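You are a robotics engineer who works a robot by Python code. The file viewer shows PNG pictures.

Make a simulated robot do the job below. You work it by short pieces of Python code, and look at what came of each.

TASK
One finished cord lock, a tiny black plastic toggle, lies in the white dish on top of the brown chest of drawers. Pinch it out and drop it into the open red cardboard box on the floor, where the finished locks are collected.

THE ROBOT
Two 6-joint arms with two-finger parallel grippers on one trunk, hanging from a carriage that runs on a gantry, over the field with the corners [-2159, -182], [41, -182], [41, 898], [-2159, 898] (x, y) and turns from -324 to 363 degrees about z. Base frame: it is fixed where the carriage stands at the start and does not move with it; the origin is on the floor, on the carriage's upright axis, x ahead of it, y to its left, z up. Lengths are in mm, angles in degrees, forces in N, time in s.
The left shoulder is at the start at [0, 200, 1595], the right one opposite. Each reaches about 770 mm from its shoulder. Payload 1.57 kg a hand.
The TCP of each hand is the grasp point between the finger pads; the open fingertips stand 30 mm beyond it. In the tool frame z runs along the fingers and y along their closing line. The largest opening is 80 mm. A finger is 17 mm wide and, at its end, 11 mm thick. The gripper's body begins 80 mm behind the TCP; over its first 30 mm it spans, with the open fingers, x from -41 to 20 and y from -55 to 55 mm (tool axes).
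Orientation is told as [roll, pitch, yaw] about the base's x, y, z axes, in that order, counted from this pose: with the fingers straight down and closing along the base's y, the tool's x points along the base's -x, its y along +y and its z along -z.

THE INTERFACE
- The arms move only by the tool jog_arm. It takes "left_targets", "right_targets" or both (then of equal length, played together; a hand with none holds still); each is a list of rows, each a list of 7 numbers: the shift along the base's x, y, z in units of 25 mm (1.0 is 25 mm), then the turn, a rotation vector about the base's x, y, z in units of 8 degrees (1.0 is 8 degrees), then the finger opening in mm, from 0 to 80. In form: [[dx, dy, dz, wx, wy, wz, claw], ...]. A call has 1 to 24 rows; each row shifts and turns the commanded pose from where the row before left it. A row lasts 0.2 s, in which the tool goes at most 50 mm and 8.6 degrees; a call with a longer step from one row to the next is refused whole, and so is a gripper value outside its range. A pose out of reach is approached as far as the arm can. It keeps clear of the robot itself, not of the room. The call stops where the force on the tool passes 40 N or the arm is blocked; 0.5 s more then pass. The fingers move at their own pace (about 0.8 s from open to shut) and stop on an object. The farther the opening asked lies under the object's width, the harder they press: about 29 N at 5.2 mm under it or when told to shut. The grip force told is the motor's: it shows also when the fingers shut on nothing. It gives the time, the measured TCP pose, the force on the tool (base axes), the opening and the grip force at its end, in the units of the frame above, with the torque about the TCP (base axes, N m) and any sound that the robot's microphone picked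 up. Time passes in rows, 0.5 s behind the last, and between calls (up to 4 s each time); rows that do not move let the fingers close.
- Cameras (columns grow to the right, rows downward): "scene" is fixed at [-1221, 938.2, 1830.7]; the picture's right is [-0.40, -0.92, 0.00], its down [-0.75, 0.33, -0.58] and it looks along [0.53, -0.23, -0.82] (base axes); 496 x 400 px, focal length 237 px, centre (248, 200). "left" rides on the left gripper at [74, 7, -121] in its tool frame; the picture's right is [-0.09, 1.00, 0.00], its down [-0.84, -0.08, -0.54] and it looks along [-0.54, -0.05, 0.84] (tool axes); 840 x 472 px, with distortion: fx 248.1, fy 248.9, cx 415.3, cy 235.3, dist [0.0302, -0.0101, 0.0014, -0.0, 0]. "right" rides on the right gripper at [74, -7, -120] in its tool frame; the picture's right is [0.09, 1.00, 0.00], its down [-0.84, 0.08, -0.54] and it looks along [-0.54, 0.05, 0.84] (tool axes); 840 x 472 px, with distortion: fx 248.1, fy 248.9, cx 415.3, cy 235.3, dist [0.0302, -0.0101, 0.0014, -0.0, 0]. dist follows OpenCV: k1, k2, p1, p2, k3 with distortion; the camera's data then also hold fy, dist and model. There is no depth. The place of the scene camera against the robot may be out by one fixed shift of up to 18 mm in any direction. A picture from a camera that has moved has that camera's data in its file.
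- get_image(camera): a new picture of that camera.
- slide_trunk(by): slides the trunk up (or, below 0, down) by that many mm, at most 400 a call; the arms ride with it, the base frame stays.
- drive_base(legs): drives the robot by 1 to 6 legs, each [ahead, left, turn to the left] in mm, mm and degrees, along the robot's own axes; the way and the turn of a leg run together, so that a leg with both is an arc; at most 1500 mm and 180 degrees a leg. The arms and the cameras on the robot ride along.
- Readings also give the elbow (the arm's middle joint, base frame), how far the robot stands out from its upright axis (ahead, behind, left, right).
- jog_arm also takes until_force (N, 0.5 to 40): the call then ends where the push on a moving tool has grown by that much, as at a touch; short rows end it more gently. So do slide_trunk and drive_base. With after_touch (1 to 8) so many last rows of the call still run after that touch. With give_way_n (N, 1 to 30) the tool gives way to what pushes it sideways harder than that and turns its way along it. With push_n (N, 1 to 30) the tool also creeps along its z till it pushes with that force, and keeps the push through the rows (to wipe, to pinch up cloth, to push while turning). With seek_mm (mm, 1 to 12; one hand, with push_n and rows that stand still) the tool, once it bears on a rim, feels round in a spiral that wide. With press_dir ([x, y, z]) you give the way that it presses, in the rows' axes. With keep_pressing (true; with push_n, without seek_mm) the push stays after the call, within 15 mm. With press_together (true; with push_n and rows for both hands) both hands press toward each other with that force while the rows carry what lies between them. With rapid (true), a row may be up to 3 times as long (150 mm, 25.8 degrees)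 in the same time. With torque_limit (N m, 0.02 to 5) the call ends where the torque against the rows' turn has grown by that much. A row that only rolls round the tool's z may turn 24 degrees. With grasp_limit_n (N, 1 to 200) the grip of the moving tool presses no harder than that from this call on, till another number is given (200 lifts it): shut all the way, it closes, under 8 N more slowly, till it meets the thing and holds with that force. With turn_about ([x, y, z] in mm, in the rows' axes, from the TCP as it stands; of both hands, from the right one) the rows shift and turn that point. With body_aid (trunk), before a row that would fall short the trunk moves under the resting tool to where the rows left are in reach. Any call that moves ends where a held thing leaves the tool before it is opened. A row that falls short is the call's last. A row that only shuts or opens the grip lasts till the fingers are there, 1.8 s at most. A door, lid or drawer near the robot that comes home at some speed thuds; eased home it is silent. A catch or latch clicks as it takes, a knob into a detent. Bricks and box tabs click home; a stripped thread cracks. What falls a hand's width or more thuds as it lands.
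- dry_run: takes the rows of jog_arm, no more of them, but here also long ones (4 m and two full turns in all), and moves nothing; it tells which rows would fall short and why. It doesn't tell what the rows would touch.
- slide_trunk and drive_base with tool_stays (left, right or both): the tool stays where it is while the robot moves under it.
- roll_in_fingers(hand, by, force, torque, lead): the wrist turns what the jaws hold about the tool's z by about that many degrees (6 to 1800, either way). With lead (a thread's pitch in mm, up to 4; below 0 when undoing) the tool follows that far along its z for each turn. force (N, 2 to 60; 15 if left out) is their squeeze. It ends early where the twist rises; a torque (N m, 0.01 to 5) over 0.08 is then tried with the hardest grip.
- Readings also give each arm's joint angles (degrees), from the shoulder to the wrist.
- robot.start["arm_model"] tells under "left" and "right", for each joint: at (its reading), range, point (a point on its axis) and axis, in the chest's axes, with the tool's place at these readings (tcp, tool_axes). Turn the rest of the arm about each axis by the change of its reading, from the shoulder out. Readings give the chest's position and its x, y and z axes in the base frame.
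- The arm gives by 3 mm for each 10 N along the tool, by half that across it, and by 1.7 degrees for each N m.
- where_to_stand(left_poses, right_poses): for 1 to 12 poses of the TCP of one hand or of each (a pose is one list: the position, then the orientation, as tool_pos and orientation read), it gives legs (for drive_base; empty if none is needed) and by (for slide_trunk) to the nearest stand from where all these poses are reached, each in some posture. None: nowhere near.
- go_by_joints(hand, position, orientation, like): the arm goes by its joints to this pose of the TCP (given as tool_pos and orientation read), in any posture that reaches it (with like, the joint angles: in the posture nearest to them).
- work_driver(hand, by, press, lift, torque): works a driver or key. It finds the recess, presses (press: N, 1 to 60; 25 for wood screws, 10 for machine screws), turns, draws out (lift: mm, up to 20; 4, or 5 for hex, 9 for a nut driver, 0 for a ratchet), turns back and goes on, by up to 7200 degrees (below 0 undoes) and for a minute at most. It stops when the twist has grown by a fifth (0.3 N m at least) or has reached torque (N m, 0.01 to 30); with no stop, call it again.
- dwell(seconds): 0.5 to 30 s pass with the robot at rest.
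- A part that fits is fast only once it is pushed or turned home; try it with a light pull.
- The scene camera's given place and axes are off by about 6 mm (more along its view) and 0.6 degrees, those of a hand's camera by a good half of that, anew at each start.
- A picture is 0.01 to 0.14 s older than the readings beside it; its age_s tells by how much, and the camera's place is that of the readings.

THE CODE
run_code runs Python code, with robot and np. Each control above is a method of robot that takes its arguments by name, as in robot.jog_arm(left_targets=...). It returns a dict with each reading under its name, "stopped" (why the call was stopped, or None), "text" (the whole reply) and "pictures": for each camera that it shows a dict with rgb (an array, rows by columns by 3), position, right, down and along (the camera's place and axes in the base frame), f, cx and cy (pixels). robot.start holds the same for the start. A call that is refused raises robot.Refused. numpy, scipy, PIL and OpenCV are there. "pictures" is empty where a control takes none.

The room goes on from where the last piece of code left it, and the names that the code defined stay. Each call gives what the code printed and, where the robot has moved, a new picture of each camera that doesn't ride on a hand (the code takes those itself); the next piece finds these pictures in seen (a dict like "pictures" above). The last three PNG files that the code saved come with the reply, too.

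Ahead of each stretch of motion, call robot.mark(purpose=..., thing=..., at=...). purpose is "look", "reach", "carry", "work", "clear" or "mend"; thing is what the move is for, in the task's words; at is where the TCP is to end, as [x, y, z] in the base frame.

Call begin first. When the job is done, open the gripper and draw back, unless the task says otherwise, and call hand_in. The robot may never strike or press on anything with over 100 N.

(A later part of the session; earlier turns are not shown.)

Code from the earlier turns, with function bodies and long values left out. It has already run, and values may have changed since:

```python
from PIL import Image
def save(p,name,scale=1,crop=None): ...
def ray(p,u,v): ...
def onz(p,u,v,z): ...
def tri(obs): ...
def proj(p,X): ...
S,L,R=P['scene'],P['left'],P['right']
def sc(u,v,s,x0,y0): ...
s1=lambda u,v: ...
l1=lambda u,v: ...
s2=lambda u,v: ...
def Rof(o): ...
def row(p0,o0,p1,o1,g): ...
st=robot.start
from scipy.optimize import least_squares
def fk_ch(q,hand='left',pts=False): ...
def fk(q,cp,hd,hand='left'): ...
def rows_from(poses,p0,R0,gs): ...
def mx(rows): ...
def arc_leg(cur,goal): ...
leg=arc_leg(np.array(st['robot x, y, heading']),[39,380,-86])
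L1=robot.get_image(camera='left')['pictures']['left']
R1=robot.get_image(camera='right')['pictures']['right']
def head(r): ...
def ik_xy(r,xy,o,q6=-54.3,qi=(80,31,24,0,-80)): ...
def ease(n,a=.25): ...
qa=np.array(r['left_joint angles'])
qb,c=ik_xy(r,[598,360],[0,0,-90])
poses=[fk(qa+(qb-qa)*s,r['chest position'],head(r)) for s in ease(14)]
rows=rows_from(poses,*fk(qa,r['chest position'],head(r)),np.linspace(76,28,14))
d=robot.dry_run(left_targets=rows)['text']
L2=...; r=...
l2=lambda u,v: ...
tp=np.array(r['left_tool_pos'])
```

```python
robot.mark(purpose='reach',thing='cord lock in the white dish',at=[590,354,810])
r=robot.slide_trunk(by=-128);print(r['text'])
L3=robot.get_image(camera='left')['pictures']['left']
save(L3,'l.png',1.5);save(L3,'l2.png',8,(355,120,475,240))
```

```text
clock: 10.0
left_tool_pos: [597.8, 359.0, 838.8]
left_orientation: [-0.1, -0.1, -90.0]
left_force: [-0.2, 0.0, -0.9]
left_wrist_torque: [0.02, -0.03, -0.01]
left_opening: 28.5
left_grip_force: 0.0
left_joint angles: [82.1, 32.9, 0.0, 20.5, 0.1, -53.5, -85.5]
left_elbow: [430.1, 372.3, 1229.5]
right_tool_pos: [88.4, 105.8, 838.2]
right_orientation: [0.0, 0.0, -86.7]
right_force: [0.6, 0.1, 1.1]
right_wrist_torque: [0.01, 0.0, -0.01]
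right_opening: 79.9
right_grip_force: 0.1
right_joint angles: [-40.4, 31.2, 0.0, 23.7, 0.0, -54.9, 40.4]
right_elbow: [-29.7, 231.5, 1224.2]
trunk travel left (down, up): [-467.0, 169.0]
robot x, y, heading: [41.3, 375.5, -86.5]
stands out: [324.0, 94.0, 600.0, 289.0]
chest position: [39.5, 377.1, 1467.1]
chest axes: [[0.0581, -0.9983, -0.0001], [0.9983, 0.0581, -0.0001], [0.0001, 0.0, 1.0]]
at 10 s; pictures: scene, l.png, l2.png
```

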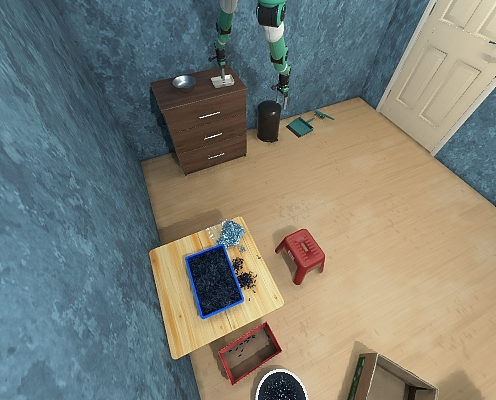

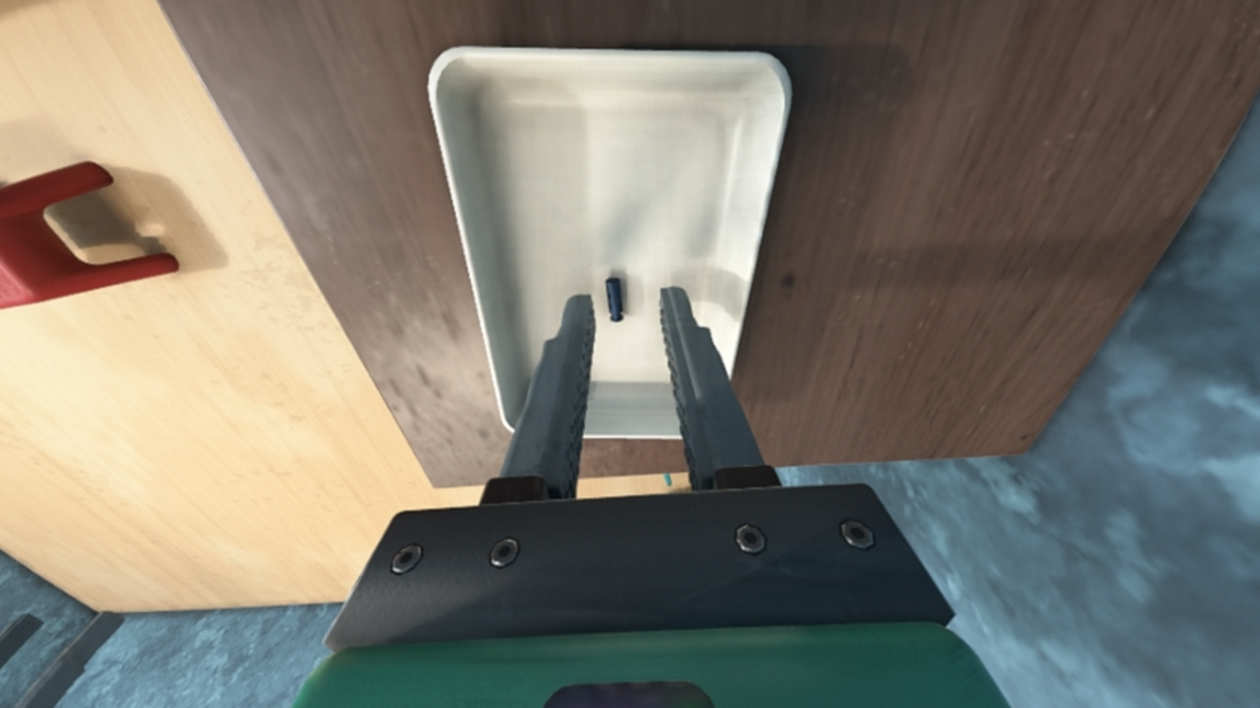

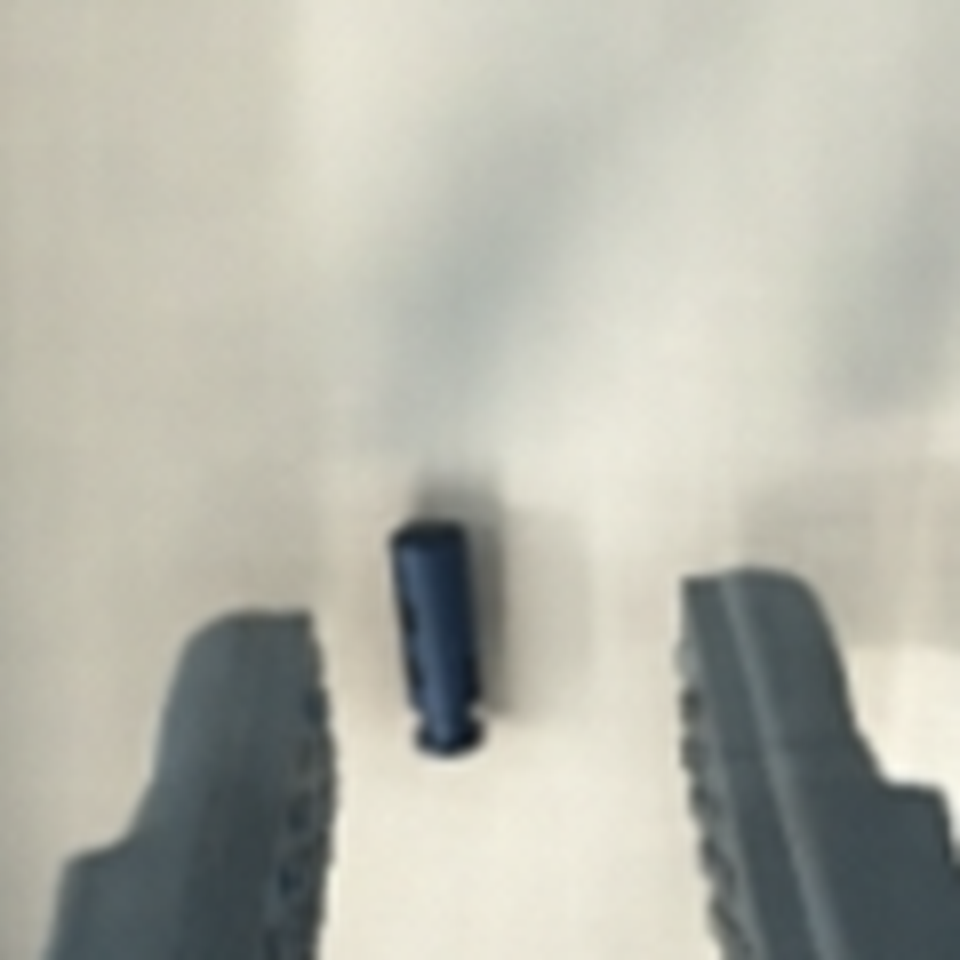

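```python
l3=lambda u,v: sc(u,v,8,355,120)
print(tri([(L2,*l2(479,421)),(L3,*l3(428,522))]),tri([(L2,*l2(487,520)),(L3,*l3(450,755))]))
print('knot',tri([(L2,*l2(853,431)),(L3,788/1.5,281/1.5)]))
print('corner',tri([(L2,487/1.5,383/1.5),(L3,433/1.5,488/1.5)]),tri([(L2,908/1.5,351/1.5),(L3,1027/1.5,453/1.5)]))
for z in (779,783,787):
    a=onz(L3,*l3(428,526),z);b=onz(L3,*l3(450,750),z);print(z,a.round(1),b.round(1),((a+b)/2).round(1),np.degrees(np.arctan2(*(b-a)[1::-1])),np.linalg.norm(onz(L3,*l3(396,590),z)-onz(L3,*l3(472,584),z)))
tp=np.array(r['left_tool_pos'])
a=onz(L3,*l3(311,611),tp[2]-30);b=onz(L3,*l3(682,578),tp[2]-30);print(a,b,(a+b)/2-tp)
for q6 in (-54.7,-54,-52):
    qb,c=ik_xy(r,[590.3,354],[0,0,-91],q6);print(qb.round(1),fk(qb,r['chest position'],head(r))[0])
print(fk(r['left_joint angles'],r['chest position'],head(r))[0])
```

```text
(array([592.2, 365.3, 786.4]), [1.1, 1.1]) (array([592.1, 344. , 791.8]), [1.2, 1.2])
knot (array([677.1, 356.4, 789.9]), [0.5, 0.5])
corner (array([441.6, 210.2, 779.2]), [0.5, 0.5]) (array([858.1, 212.9, 779.9]), [0.1, 0.1])
779 [592.7 361.9 779. ] [592.4 337.7 779. ] [592.6 349.8 779. ] -90.84860456076342 7.45994709329757
783 [593.  363.4 783. ] [592.7 339.8 783. ] [592.8 351.6 783. ] -90.84860456076352 7.294812680606966
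787 [593.3 365.  787. ] [593.  341.9 787. ] [593.1 353.4 787. ] -90.84860456076363 7.129678267916362
[584.46177397 367.09111808 808.8       ] [614.91333587 367.21904872 808.8       ] [  1.88755492   8.1550834  -30.        ]
[ 81.   30.1   0.   24.6  -0.  -54.7 -85.4] [590.3        354.         833.60154153]
[ 81.   30.5   0.   23.5  -0.  -54.  -85.4] [590.3        354.         832.99380962]
[ 81.   31.9   0.   20.1  -0.  -52.  -85.4] [590.3        354.         831.64752299]
[598.520639   359.53069352 838.91667447]
at 10 s; pictures: none, as the robot has not moved
```

```python
from scipy.ndimage import map_coordinates, gaussian_filter
def avg(cam,n=4):
    ps=[robot.get_image(camera=cam)['pictures'][cam] for _ in range(n)]
    p=dict(ps[-1]);p['rgb']=np.mean([q['rgb'] for q in ps],0);return p
def projN(p,X):
    q=X-p['position'];c=np.stack([q@p['right'],q@p['down'],q@p['along']],-1)
    x=c[...,0]/c[...,2];y=c[...,1]/c[...,2];k1,k2,p1,p2,k3=p['dist'];r2=x*x+y*y;k=1+k1*r2+k2*r2**2
    return p['cx']+p['f']*(x*k+2*p1*x*y+p2*(r2+2*x*x)),p['cy']+p['fy']*(y*k+p1*(r2+2*y*y)+2*p2*x*y)
def ortho(p,xs,ys,z,dx=0,dy=0):
    X,Y=np.meshgrid(xs+dx,ys+dy);u,v=projN(p,np.stack([X,Y,np.full_like(X,z)],-1))
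    g=map_coordinates(np.asarray(p['rgb'],float).mean(2),[v,u],order=1)
    return gaussian_filter(g,1)-gaussian_filter(g,5)
regs=[(np.arange(455,515.),np.arange(235,420.)),(np.arange(670,830.),np.arange(235,420.))]
from scipy.optimize import minimize
def cost(x):
    s=0
    for xs,ys in regs:
        a=ortho(L2,xs,ys,x[0],x[1],x[2]);b=ortho(L3,xs,ys,x[0]);s-=np.corrcoef(a.ravel(),b.ravel())[0,1]
    return s
o=minimize(cost,[778,-1.5,0],method='Nelder-Mead',options=dict(initial_simplex=[[778,-1.5,0],[781,-1.5,0],[778,-.5,0],[778,-1.5,1]]));print(o.x,o.fun)
im=Image.new('RGB',(1600,1000))
for i,p in enumerate((L1,L3)):
    im.paste(Image.fromarray(np.asarray(p['rgb']).astype(np.uint8)).crop((340,180,500,230)).resize((1600,500),Image.BICUBIC),(0,500*i))
im.save('f.png')
save(L,'f2.png',10,(340,180,500,230))
```

```text
[ 7.81013356e+02 -2.07228044e+00  2.13771059e-01] -1.5925846210211854
at 10 s; pictures: f.png, f2.png
```

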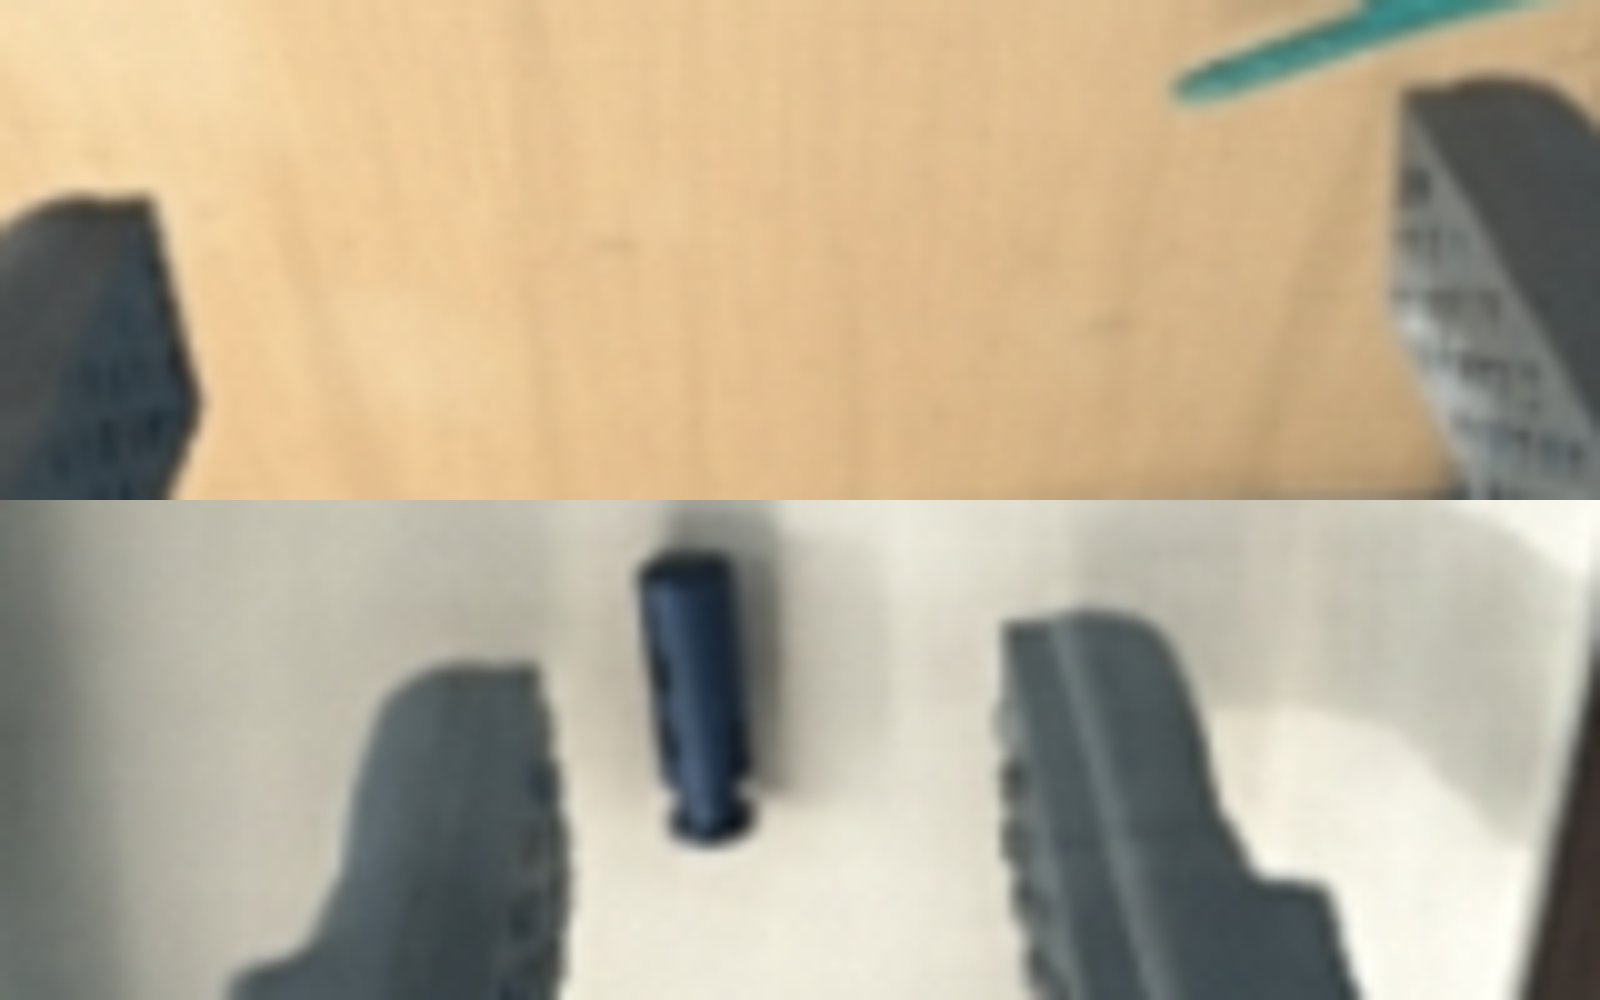

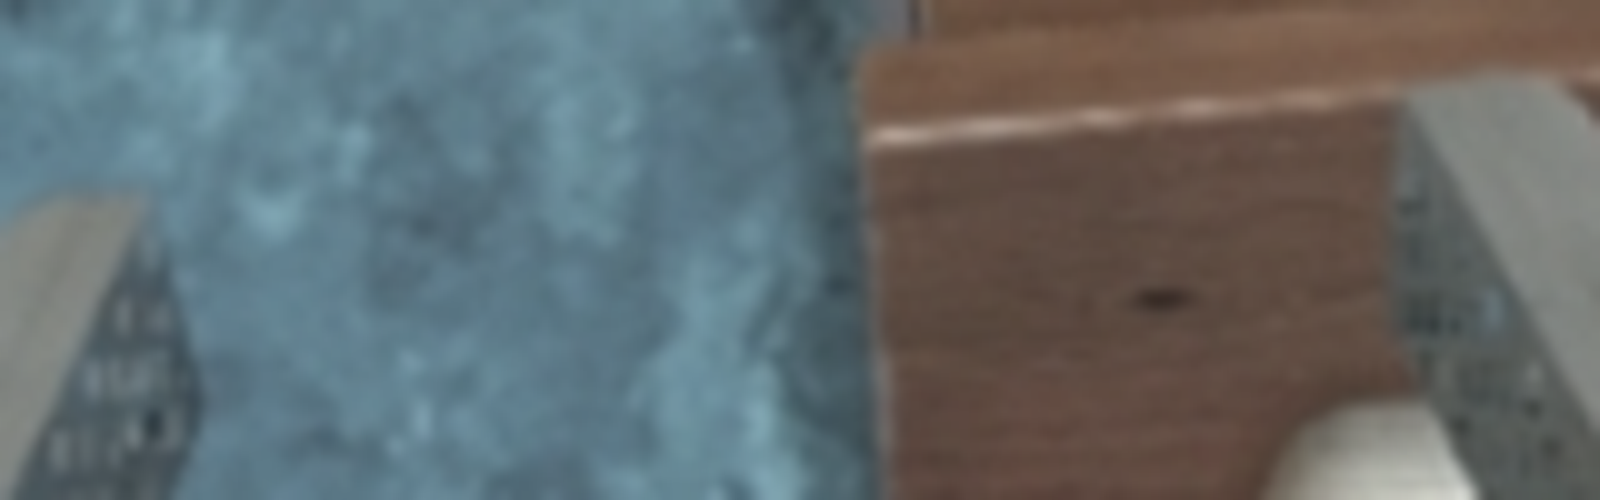

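```python
robot.mark(purpose='reach',thing='cord lock in the white dish',at=[591,354,813])
d=(np.array([590.8,354.5,832.8])-np.array(r['left_tool_pos']))/25/2
rows=[[*map(float,d),0,0,-.055,22]]*2
t=robot.dry_run(left_targets=rows)['text'];print(t)
r=robot.jog_arm(left_targets=rows)
def brief(r): print({k:r.get(k) for k in ['stopped','left_tool_pos','left_orientation','left_force','left_opening','left_grip_force','left_joint angles','chest position']})
brief(r)
if np.linalg.norm(np.array(r['left_tool_pos'][:2])-[590.8,354.5])<2.5:
    r=robot.slide_trunk(by=float(811.3-r['left_tool_pos'][2]),until_force=3);print(r['text'])
L4=avg('left',2)
save(L4,'l.png',1.5);save(L4,'l2.png',8,(355,150,475,260))
```

```text
every row is in reach
{'stopped': None, 'left_tool_pos': [591.3, 354.3, 832.6], 'left_orientation': [-0.2, 0.0, -90.9], 'left_force': [-0.2, -0.5, 0.2], 'left_opening': 22.3, 'left_grip_force': 0.0, 'left_joint angles': [81.2, 32.5, 0.0, 19.2, 0.1, -51.8, -85.5], 'chest position': [39.6, 377.0, 1467.1]}
clock: 12.9
left_tool_pos: [590.1, 354.3, 814.3]
left_orientation: [-0.2, -0.1, -90.9]
left_force: [0.8, 0.2, 1.7]
left_wrist_torque: [-0.04, -0.02, -0.03]
left_opening: 22.3
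left_grip_force: 0.1
left_joint angles: [81.3, 31.7, 0.0, 20.8, 0.1, -52.7, -85.6]
left_elbow: [427.1, 371.7, 1205.9]
right_tool_pos: [87.9, 105.8, 819.8]
right_orientation: [0.0, 0.0, -86.7]
right_force: [0.9, -0.4, 0.3]
right_wrist_torque: [-0.03, 0.0, -0.03]
right_opening: 79.9
right_grip_force: 0.0
right_joint angles: [-40.4, 30.9, 0.0, 24.3, 0.0, -55.2, 40.4]
right_elbow: [-33.6, 233.1, 1204.6]
trunk travel left (down, up): [-448.0, 188.0]
robot x, y, heading: [41.3, 375.5, -86.5]
stands out: [324.0, 94.0, 593.0, 288.0]
chest position: [39.9, 376.1, 1449.2]
chest axes: [[0.0581, -0.9983, 0.0], [0.9983, 0.0581, 0.0001], [-0.0001, 0.0, 1.0]]
stopped: the force on the tool changed by as much as was asked; the commanded pose is now the measured one
at 13 s; pictures: scene, l.png, l2.png
```

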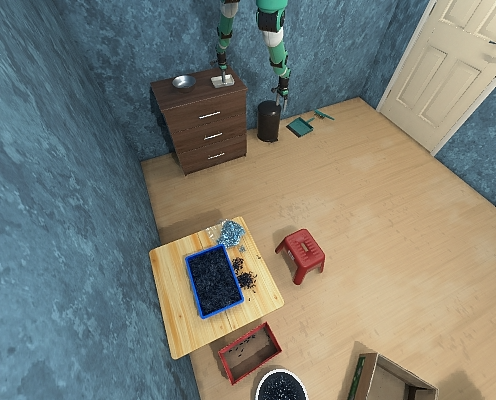

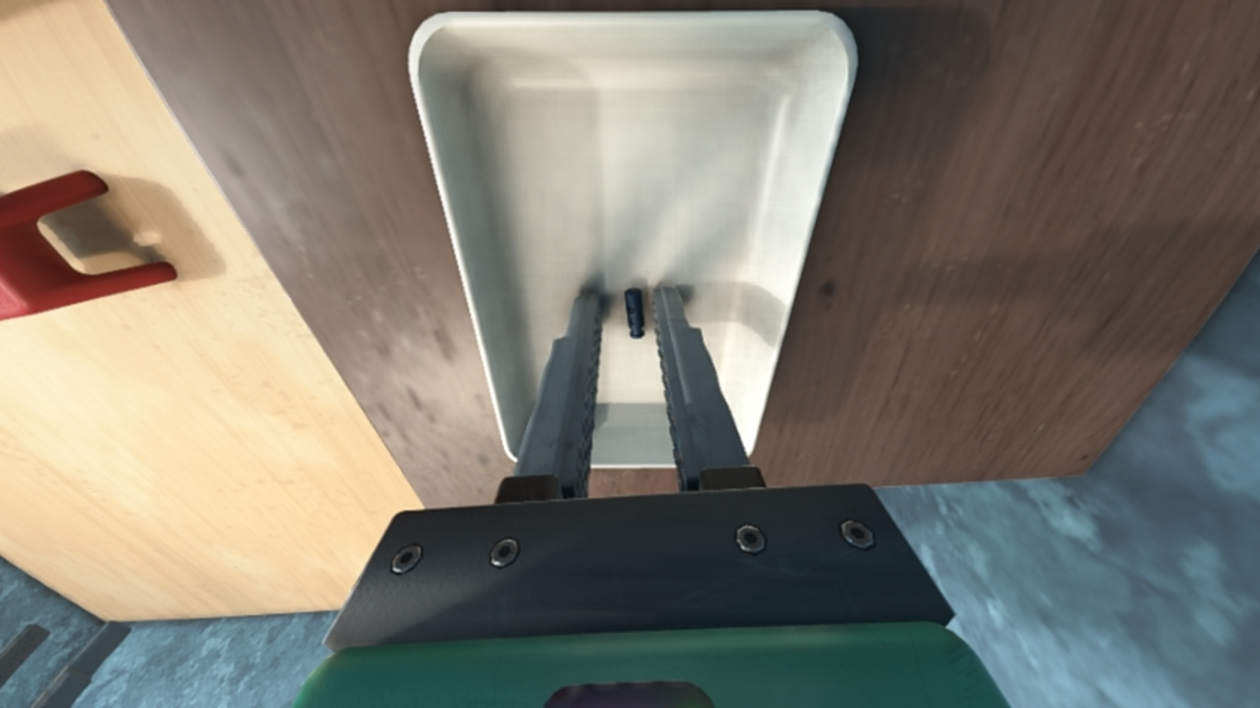

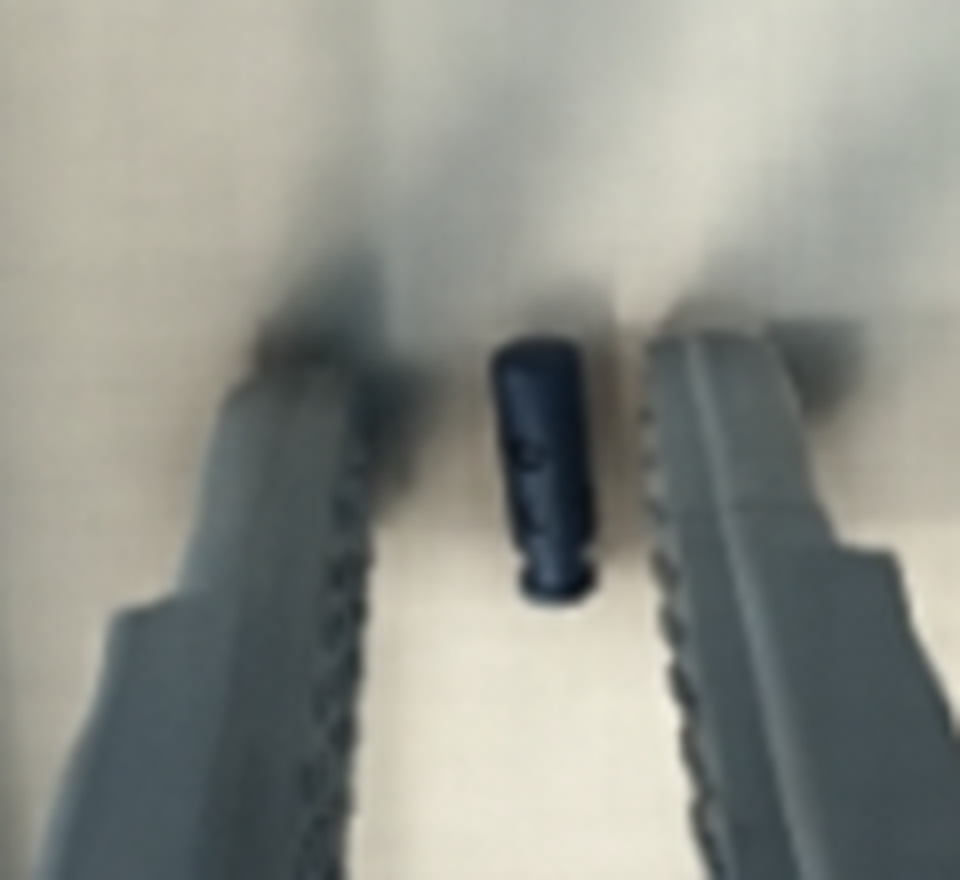

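```python
robot.mark(purpose='reach',thing='cord lock in the white dish',at=[592,354,815])
r=robot.jog_arm(left_targets=[[.07,0,.03,0,0,0,16],[0,0,0,0,0,0,0]],grasp_limit_n=12);print(r['text'])
L5=avg('left',2)
save(L5,'l2.png',8,(355,150,475,260))
```

```text
clock: 14.2
left_tool_pos: [591.7, 354.9, 814.4]
left_orientation: [-0.2, 0.0, -90.9]
left_force: [-0.5, -0.1, 0.5]
left_wrist_torque: [0.0, 0.0, -0.01]
left_opening: 6.3
left_grip_force: 24.7
left_joint angles: [81.4, 32.4, 0.0, 19.7, 0.1, -52.2, -85.7]
left_elbow: [426.3, 370.9, 1208.7]
right_tool_pos: [87.5, 106.0, 819.6]
right_orientation: [0.0, 0.0, -86.7]
right_force: [-0.1, 0.1, -0.5]
right_wrist_torque: [-0.02, -0.03, -0.01]
right_opening: 79.9
right_grip_force: 0.0
right_joint angles: [-40.4, 30.9, 0.0, 24.4, 0.0, -55.3, 40.4]
right_elbow: [-33.6, 234.2, 1207.9]
left joints allow a turn about the tool's z of: [80.0, -250.0]
trunk travel left (down, up): [-448.0, 188.0]
robot x, y, heading: [41.3, 375.5, -86.5]
stands out: [324.0, 94.0, 595.0, 289.0]
chest position: [39.7, 376.1, 1449.1]
chest axes: [[0.0581, -0.9983, 0.0], [0.9983, 0.0581, -0.0001], [0.0001, 0.0, 1.0]]
at 14 s; pictures: scene, l2.png
```

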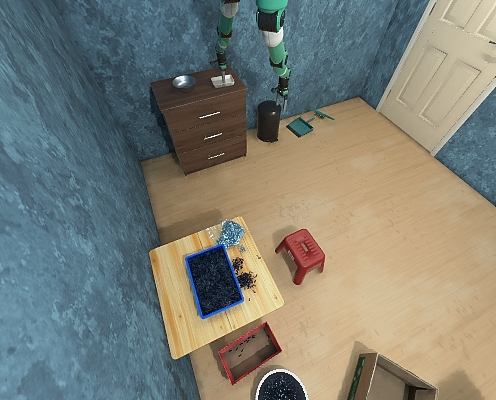

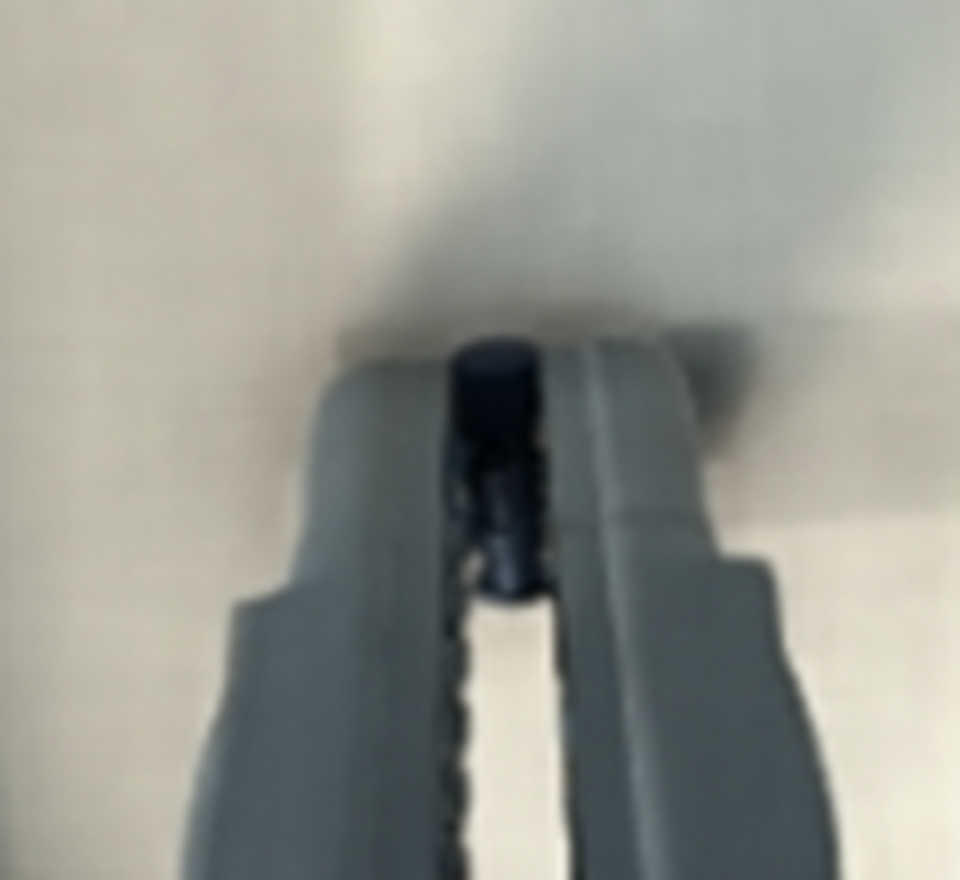

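```python
robot.mark(purpose='carry',thing='cord lock to the red cardboard box',at=[-1158,896,240])
r=robot.slide_trunk(by=80);brief(r)
L6=avg('left',2)
save(L6,'l.png',1.5);save(L6,'l2.png',8,(355,150,475,260))
```

```text
{'stopped': None, 'left_tool_pos': [591.2, 355.3, 893.8], 'left_orientation': [-0.1, -0.1, -90.9], 'left_force': [0.1, -0.1, -0.4], 'left_opening': 6.3, 'left_grip_force': 25.2, 'left_joint angles': [81.3, 32.6, 0.0, 19.1, 0.1, -51.8, -85.6], 'chest position': [38.8, 377.3, 1529.2]}
at 16 s; pictures: scene, l.png, l2.png
```

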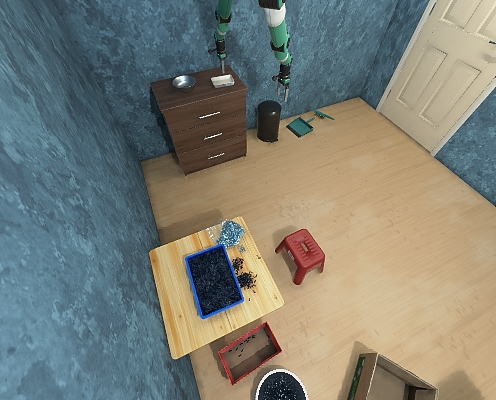

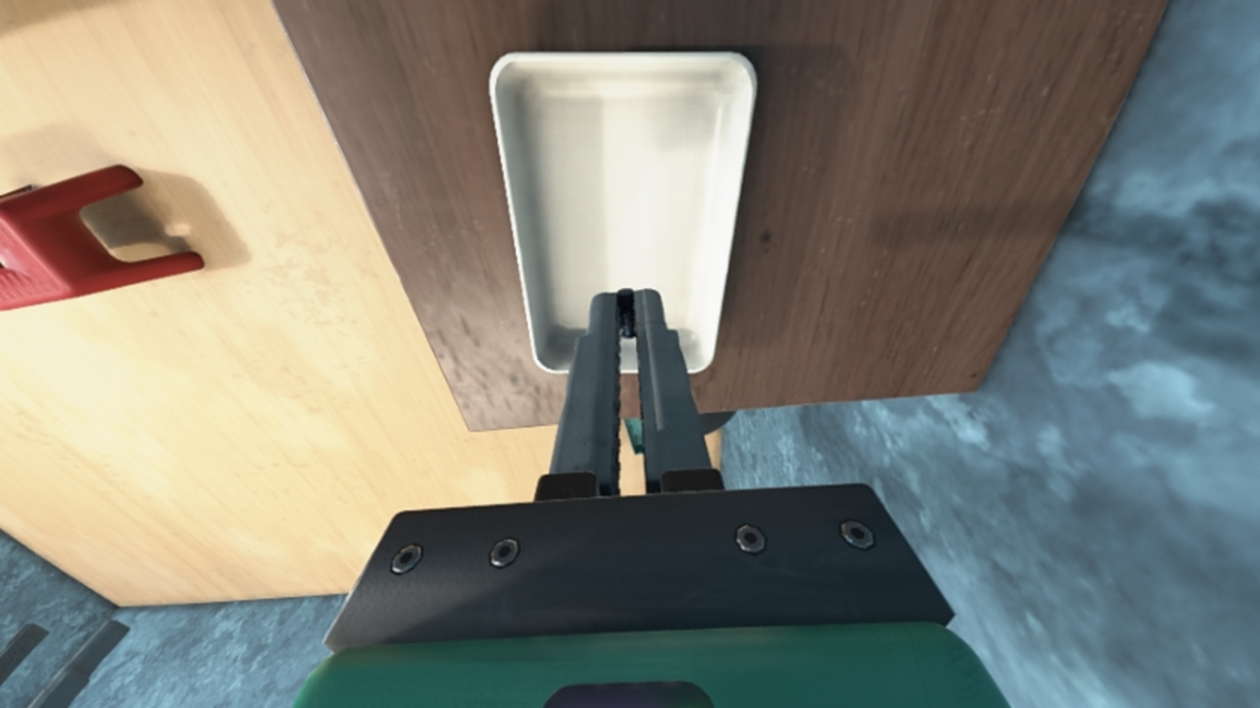

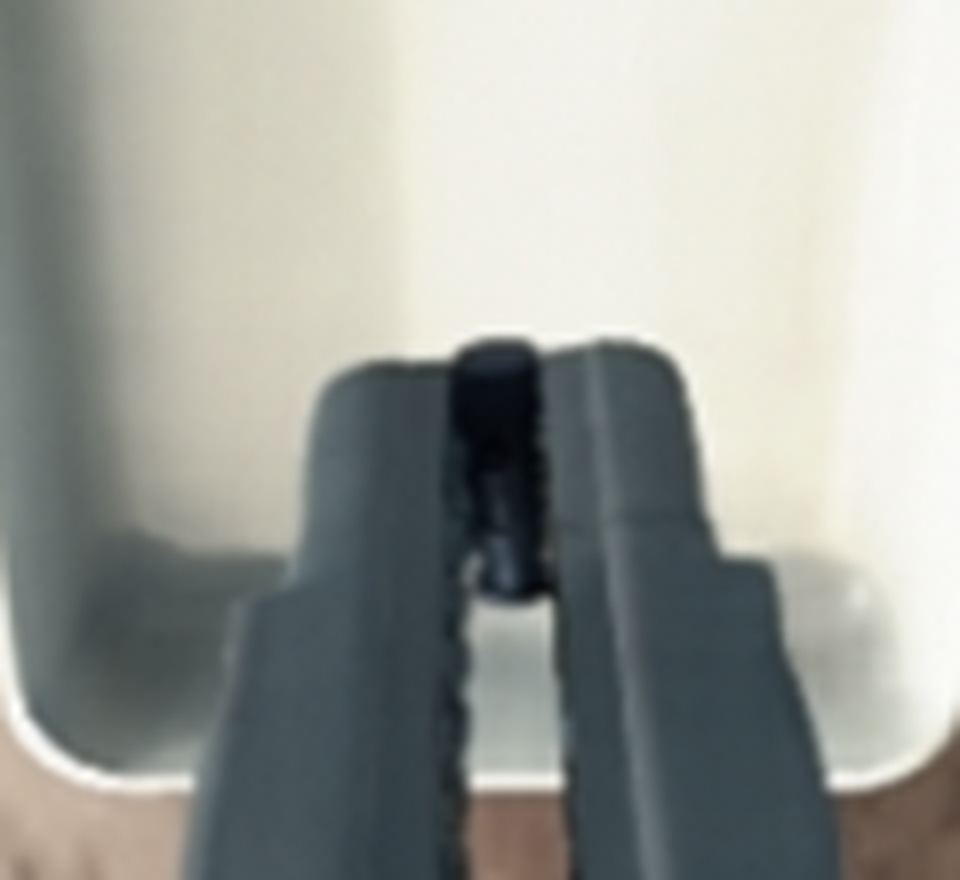

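```python
cur=np.array(r['robot x, y, heading'])
leg=np.array(arc_leg(cur,[-1448,885,cur[2]]));print(leg)
r=robot.drive_base(legs=[(leg/2).tolist()]*2);print(r['text'])
L7=avg('left',2);R7=avg('right',2)
save(L7,'l.png',1.5);save(R7,'r.png',1.5)
```

```text
[ -599.46926973 -1455.4179244      0.        ]
clock: 23.9
left_tool_pos: [-891.6, 864.0, 894.3]
left_orientation: [0.0, -0.1, -90.7]
left_force: [0.3, -0.1, 0.4]
left_wrist_torque: [-0.02, -0.01, -0.01]
left_opening: 6.3
left_grip_force: 24.3
left_joint angles: [81.3, 32.6, 0.0, 19.2, 0.1, -51.9, -85.6]
left_elbow: [-1053.5, 879.7, 1291.1]
right_tool_pos: [-1395.5, 613.6, 898.9]
right_orientation: [0.0, 0.1, -86.5]
right_force: [0.2, 0.1, -0.8]
right_wrist_torque: [0.01, 0.0, 0.0]
right_opening: 79.9
right_grip_force: 0.1
right_joint angles: [-40.4, 31.1, 0.0, 23.9, 0.0, -55.0, 40.4]
right_elbow: [-1516.7, 741.5, 1283.3]
trunk travel left (down, up): [-528.0, 108.0]
robot x, y, heading: [-1444.2, 880.6, -86.2]
stands out: [324.0, 94.0, 595.0, 288.0]
chest position: [-1444.7, 884.1, 1528.9]
chest axes: [[0.0617, -0.9981, 0.0001], [0.9981, 0.0617, 0.0002], [-0.0002, 0.0001, 1.0]]
at 24 s; pictures: scene, l.png, r.png
```

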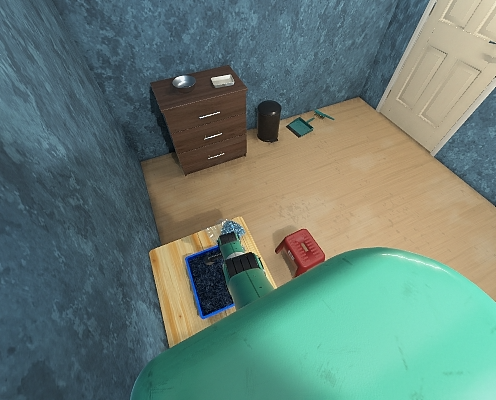

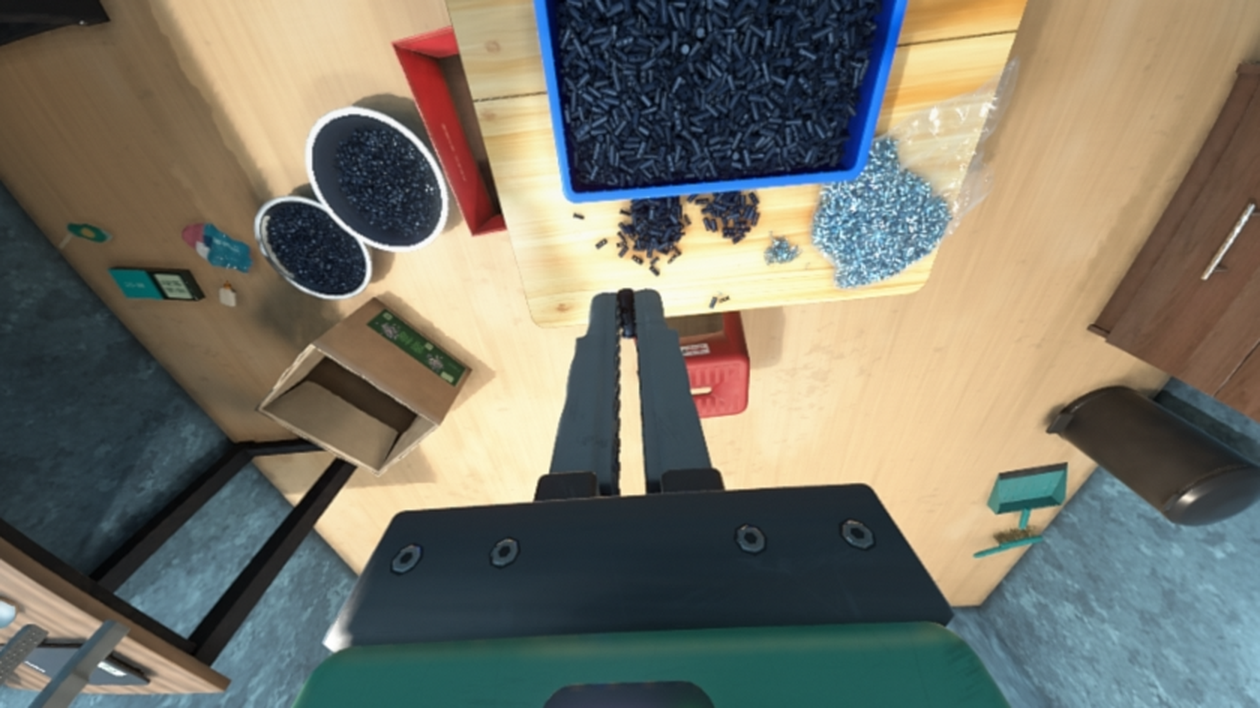

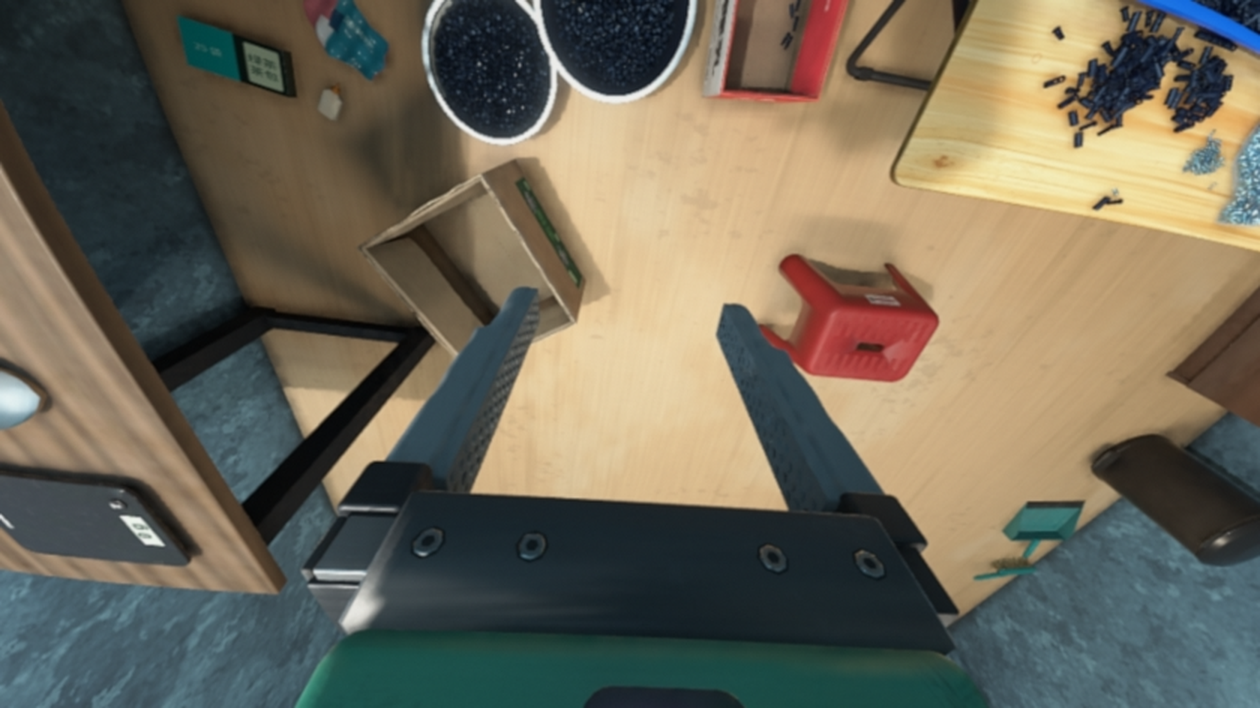

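```python
k=1.5
print('table corner',tri([(L7,536/k,324/k),(R7,897/k,180/k)]),tri([(L7,536/k,324/k),(R7,897/k,180/k),(S,852/3,913/3)]))
print('table knot',tri([(L7,563/k,308/k),(R7,942/k,161/k)]),tri([(L7,579/k,215/k),(R7,1058/k,33/k)]))
print('box corner',tri([(L7,472/k,235/k),(R7,720/k,99/k)]),tri([(L7,472/k,235/k),(R7,720/k,99/k),(S,*s2(658,362))]))
print('box corner2',tri([(L7,392/k,42/k),(S,*s2(260,640))]))
print('bucket',tri([(L7,403/k,251/k),(R7,612/k,102/k)]),tri([(L7,335/k,298/k),(R7,506/k,143/k)]))
print('desk corner',tri([(L7,225/k,692/k),(R7,279/k,594/k)]))
print('carton',tri([(L7,311/k,344/k),(R7,481/k,175/k)]))
for z in (700,750): print('desk edge',onz(R7,0,160/k,z).round(),onz(R7,279/k,594/k,z).round())
zt=tri([(L7,563/k,308/k),(R7,942/k,161/k)])[0][2]
print('table edge',onz(L7,446/k,0,zt).round(),onz(L7,487/k,150/k,zt).round(),onz(L7,528/k,300/k,zt).round())
zb=tri([(L7,472/k,235/k),(R7,720/k,99/k)])[0][2]
print('box',onz(L7,392/k,42/k,zb).round(),onz(R7,818/k,101/k,zb).round())
```

```text
table corner (array([-1050.2,   666.7,   492.3]), [1.9, 1.9]) (array([-1050.9,   662.9,   492.2]), [5.1, 2.7, 6.9])
table knot (array([-1003.6,   692.2,   490.2]), [1.3, 1.3]) (array([-955.1,  825.8,  490.1]), [0.8, 0.8])
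box corner (array([-1236. ,   736.2,   181.7]), [6.3, 6.3]) (array([-1232.8,   732.3,   186. ]), [11.4, 2.5, 10.3])
box corner2 (array([-1257.1,  1058.3,   207. ]), [9.2, 9.2])
bucket (array([-1434.2,   702.7,   127.4]), [7.0, 7.0]) (array([-1639.3,   605.3,   145.6]), [11.7, 11.7])
desk corner (array([-1833.9,   -11.9,   726.5]), [1.7, 1.7])
carton (array([-1650.9,   552.3,   266.7]), [3.9, 3.9])
desk edge [-1876.   585.   700.] [-1874.   -79.   700.]
desk edge [-1803.   601.   750.] [-1801.    40.   750.]
table edge [-1055.  1048.   490.] [-1055.   912.   490.] [-1054.   710.   490.]
box [-1267.  1072.   182.] [-1054.   754.   182.]
at 24 s; pictures: none, as the robot has not moved
```

```python
def ik_e(r,xy,o,q4=19.5,qi=(88,-2,0,-17,-88)):
    cp=r['chest position'];hd=head(r)
    def mk(x): return np.array([x[0],x[1],0,q4,x[2],x[3],x[4]])
    def f(x):
        p,RR=fk(mk(x),cp,hd);return np.r_[p[:2]-xy,(RR*Rof(o).inv()).as_rotvec(degrees=True)*3]
    s=least_squares(f,qi);return mk(s.x),s.cost
robot.mark(purpose='carry',thing='cord lock to the red cardboard box',at=[-1162,903,242])
qa=np.array(r['left_joint angles']);pa,Ra=fk(qa,r['chest position'],head(r))
goal=np.array([-1162,903.]);poses=[];qi=qa[[0,1,4,5,6]]
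for s in ease(9):
    q,c=ik_e(r,pa[:2]+(goal-pa[:2])*s,[0,0,-90.7+4*s],q4=21 if s<1 else 19.5,qi=qi);qi=q[[0,1,4,5,6]];poses.append(fk(q,r['chest position'],head(r)))
rows=rows_from(poses,pa,Ra,[0]*9);print(q.round(1),poses[-1][0],mx(rows))
d=robot.dry_run(left_targets=rows)['text'];print(d)
if 'every row' in d and mx(rows)[0]<50:
    r=robot.jog_arm(left_targets=rows);print(r['text'])
    L8=avg('left',2);save(L8,'l.png',1.5)
```

```text
[ 91.    0.4   0.   19.5  -0.  -19.9 -91.3] [-1162.           903.           768.72517479] (np.float64(47.8), np.float64(0.6))
every row is in reach
clock: 26.3
left_tool_pos: [-1162.4, 902.8, 769.5]
left_orientation: [0.2, 0.0, -86.7]
left_force: [-0.1, -0.5, -0.3]
left_wrist_torque: [-0.01, 0.01, 0.04]
left_opening: 6.3
left_grip_force: 24.5
left_joint angles: [90.8, -0.2, 0.0, 20.8, 0.0, -20.4, -91.1]
left_elbow: [-1217.2, 897.9, 1224.0]
right_tool_pos: [-1397.4, 613.6, 899.7]
right_orientation: [0.0, 0.1, -86.5]
right_force: [0.0, -0.1, 0.1]
right_wrist_torque: [-0.01, -0.02, -0.03]
right_opening: 79.9
right_grip_force: 0.1
right_joint angles: [-40.4, 31.2, 0.0, 23.8, 0.0, -54.9, 40.4]
right_elbow: [-1517.9, 738.8, 1285.7]
left joints allow a turn about the tool's z of: [80.0, -260.0]
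trunk travel left (down, up): [-528.0, 108.0]
robot x, y, heading: [-1444.5, 880.6, -86.2]
stands out: [324.0, 98.0, 324.0, 289.0]
chest position: [-1445.2, 884.2, 1528.9]
chest axes: [[0.0617, -0.9981, 0.0], [0.9981, 0.0617, 0.0], [0.0, 0.0, 1.0]]
at 26 s; pictures: scene, l.png
```

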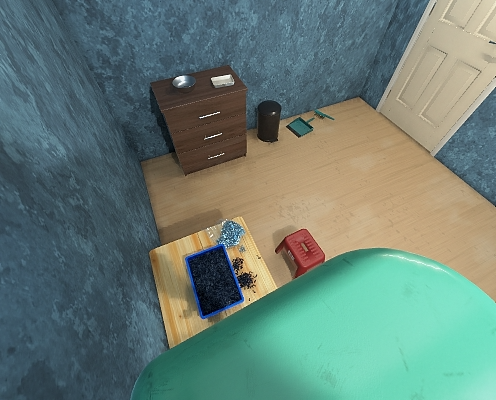

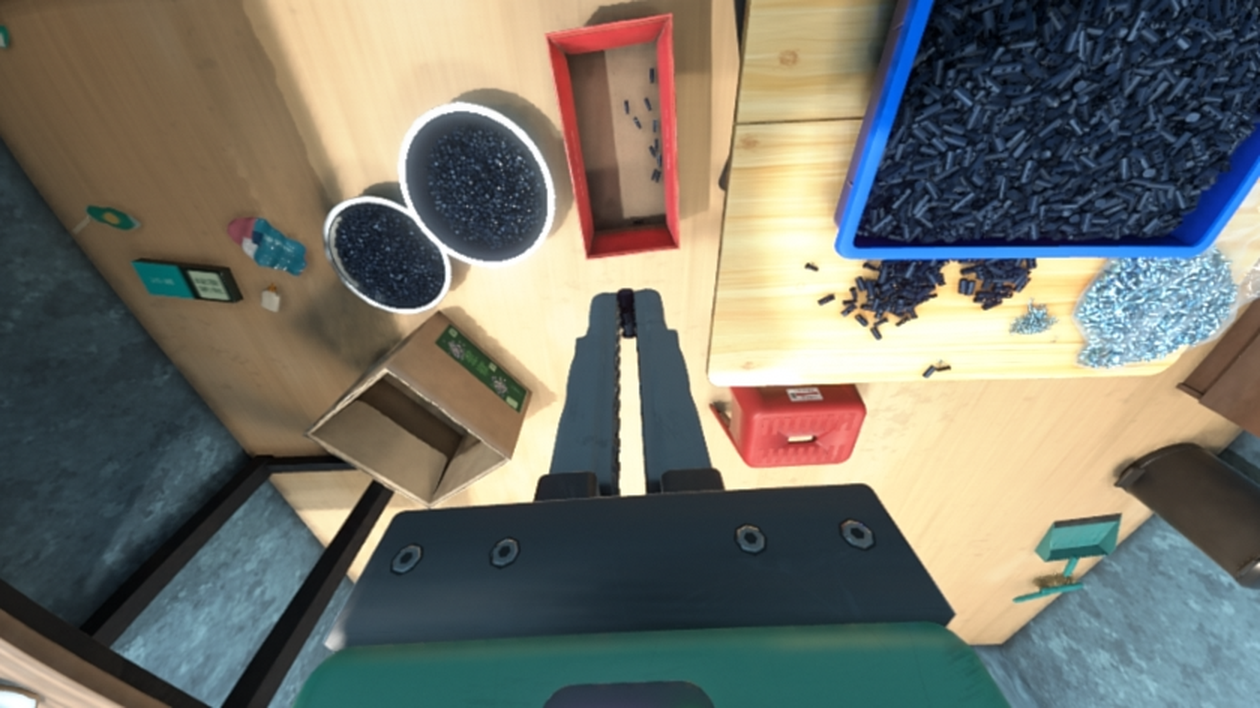

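```python
print(tri([(L8,547/k,33/k),(L7,392/k,42/k)]),tri([(L8,587/k,258/k),(L7,472/k,235/k)]))
C=np.array([onz(L8,u/k,v/k,183) for u,v in [(547,33),(672,14),(679,248),(587,258)]]);print(C.round(),C.mean(0))
print('table',onz(L8,733/k,120/k,490))
if abs(C.mean(0)[0]+1162)<25 and abs(C.mean(0)[1]-903)<60:
    r=robot.slide_trunk(by=-400);brief(r)
    if not r['stopped']:
        r=robot.slide_trunk(by=-126);print(r['text'])
    L9=avg('left',2);save(L9,'l.png',1.5)
```

```text
(array([-1264.1,  1070.7,   188.1]), [0.2, 0.2]) (array([-1236.2,   743.2,   187.2]), [0.1, 0.1])
[[-1265.  1072.   183.]
 [-1086.  1086.   183.]
 [-1060.   755.   183.]
 [-1237.   742.   183.]] [-1161.72170444   913.46482473   183.        ]
table [-1060.54672559   965.0893486    490.        ]
{'stopped': None, 'left_tool_pos': [-1163.2, 902.5, 369.0], 'left_orientation': [0.1, 0.0, -86.7], 'left_force': [-0.4, -0.1, 0.2], 'left_opening': 6.3, 'left_grip_force': 25.0, 'left_joint angles': [90.7, -0.2, 0.0, 20.6, 0.0, -20.4, -91.0], 'chest position': [-1447.0, 883.9, 1128.1]}
clock: 33.6
left_tool_pos: [-1161.5, 902.3, 242.9]
left_orientation: [0.2, 0.0, -86.7]
left_force: [0.5, 0.1, 0.2]
left_wrist_torque: [-0.01, 0.01, 0.03]
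left_opening: 6.3
left_grip_force: 24.8
left_joint angles: [90.8, 0.2, 0.0, 19.9, 0.0, -20.0, -91.1]
left_elbow: [-1209.9, 899.4, 698.7]
right_tool_pos: [-1394.4, 612.9, 374.8]
right_orientation: [0.1, 0.1, -86.5]
right_force: [0.1, 0.7, 1.3]
right_wrist_torque: [-0.03, 0.04, 0.0]
right_opening: 79.9
right_grip_force: 0.1
right_joint angles: [-40.4, 30.7, 0.0, 25.0, 0.0, -55.7, 40.4]
right_elbow: [-1518.0, 742.1, 759.7]
trunk travel left (down, up): [-2.0, 634.0]
robot x, y, heading: [-1444.4, 880.6, -86.2]
stands out: [324.0, 98.0, 327.0, 288.0]
chest position: [-1445.1, 884.8, 1001.3]
chest axes: [[0.0617, -0.9981, 0.0002], [0.9981, 0.0617, 0.0007], [-0.0007, 0.0002, 1.0]]
at 34 s; pictures: scene, l.png
```

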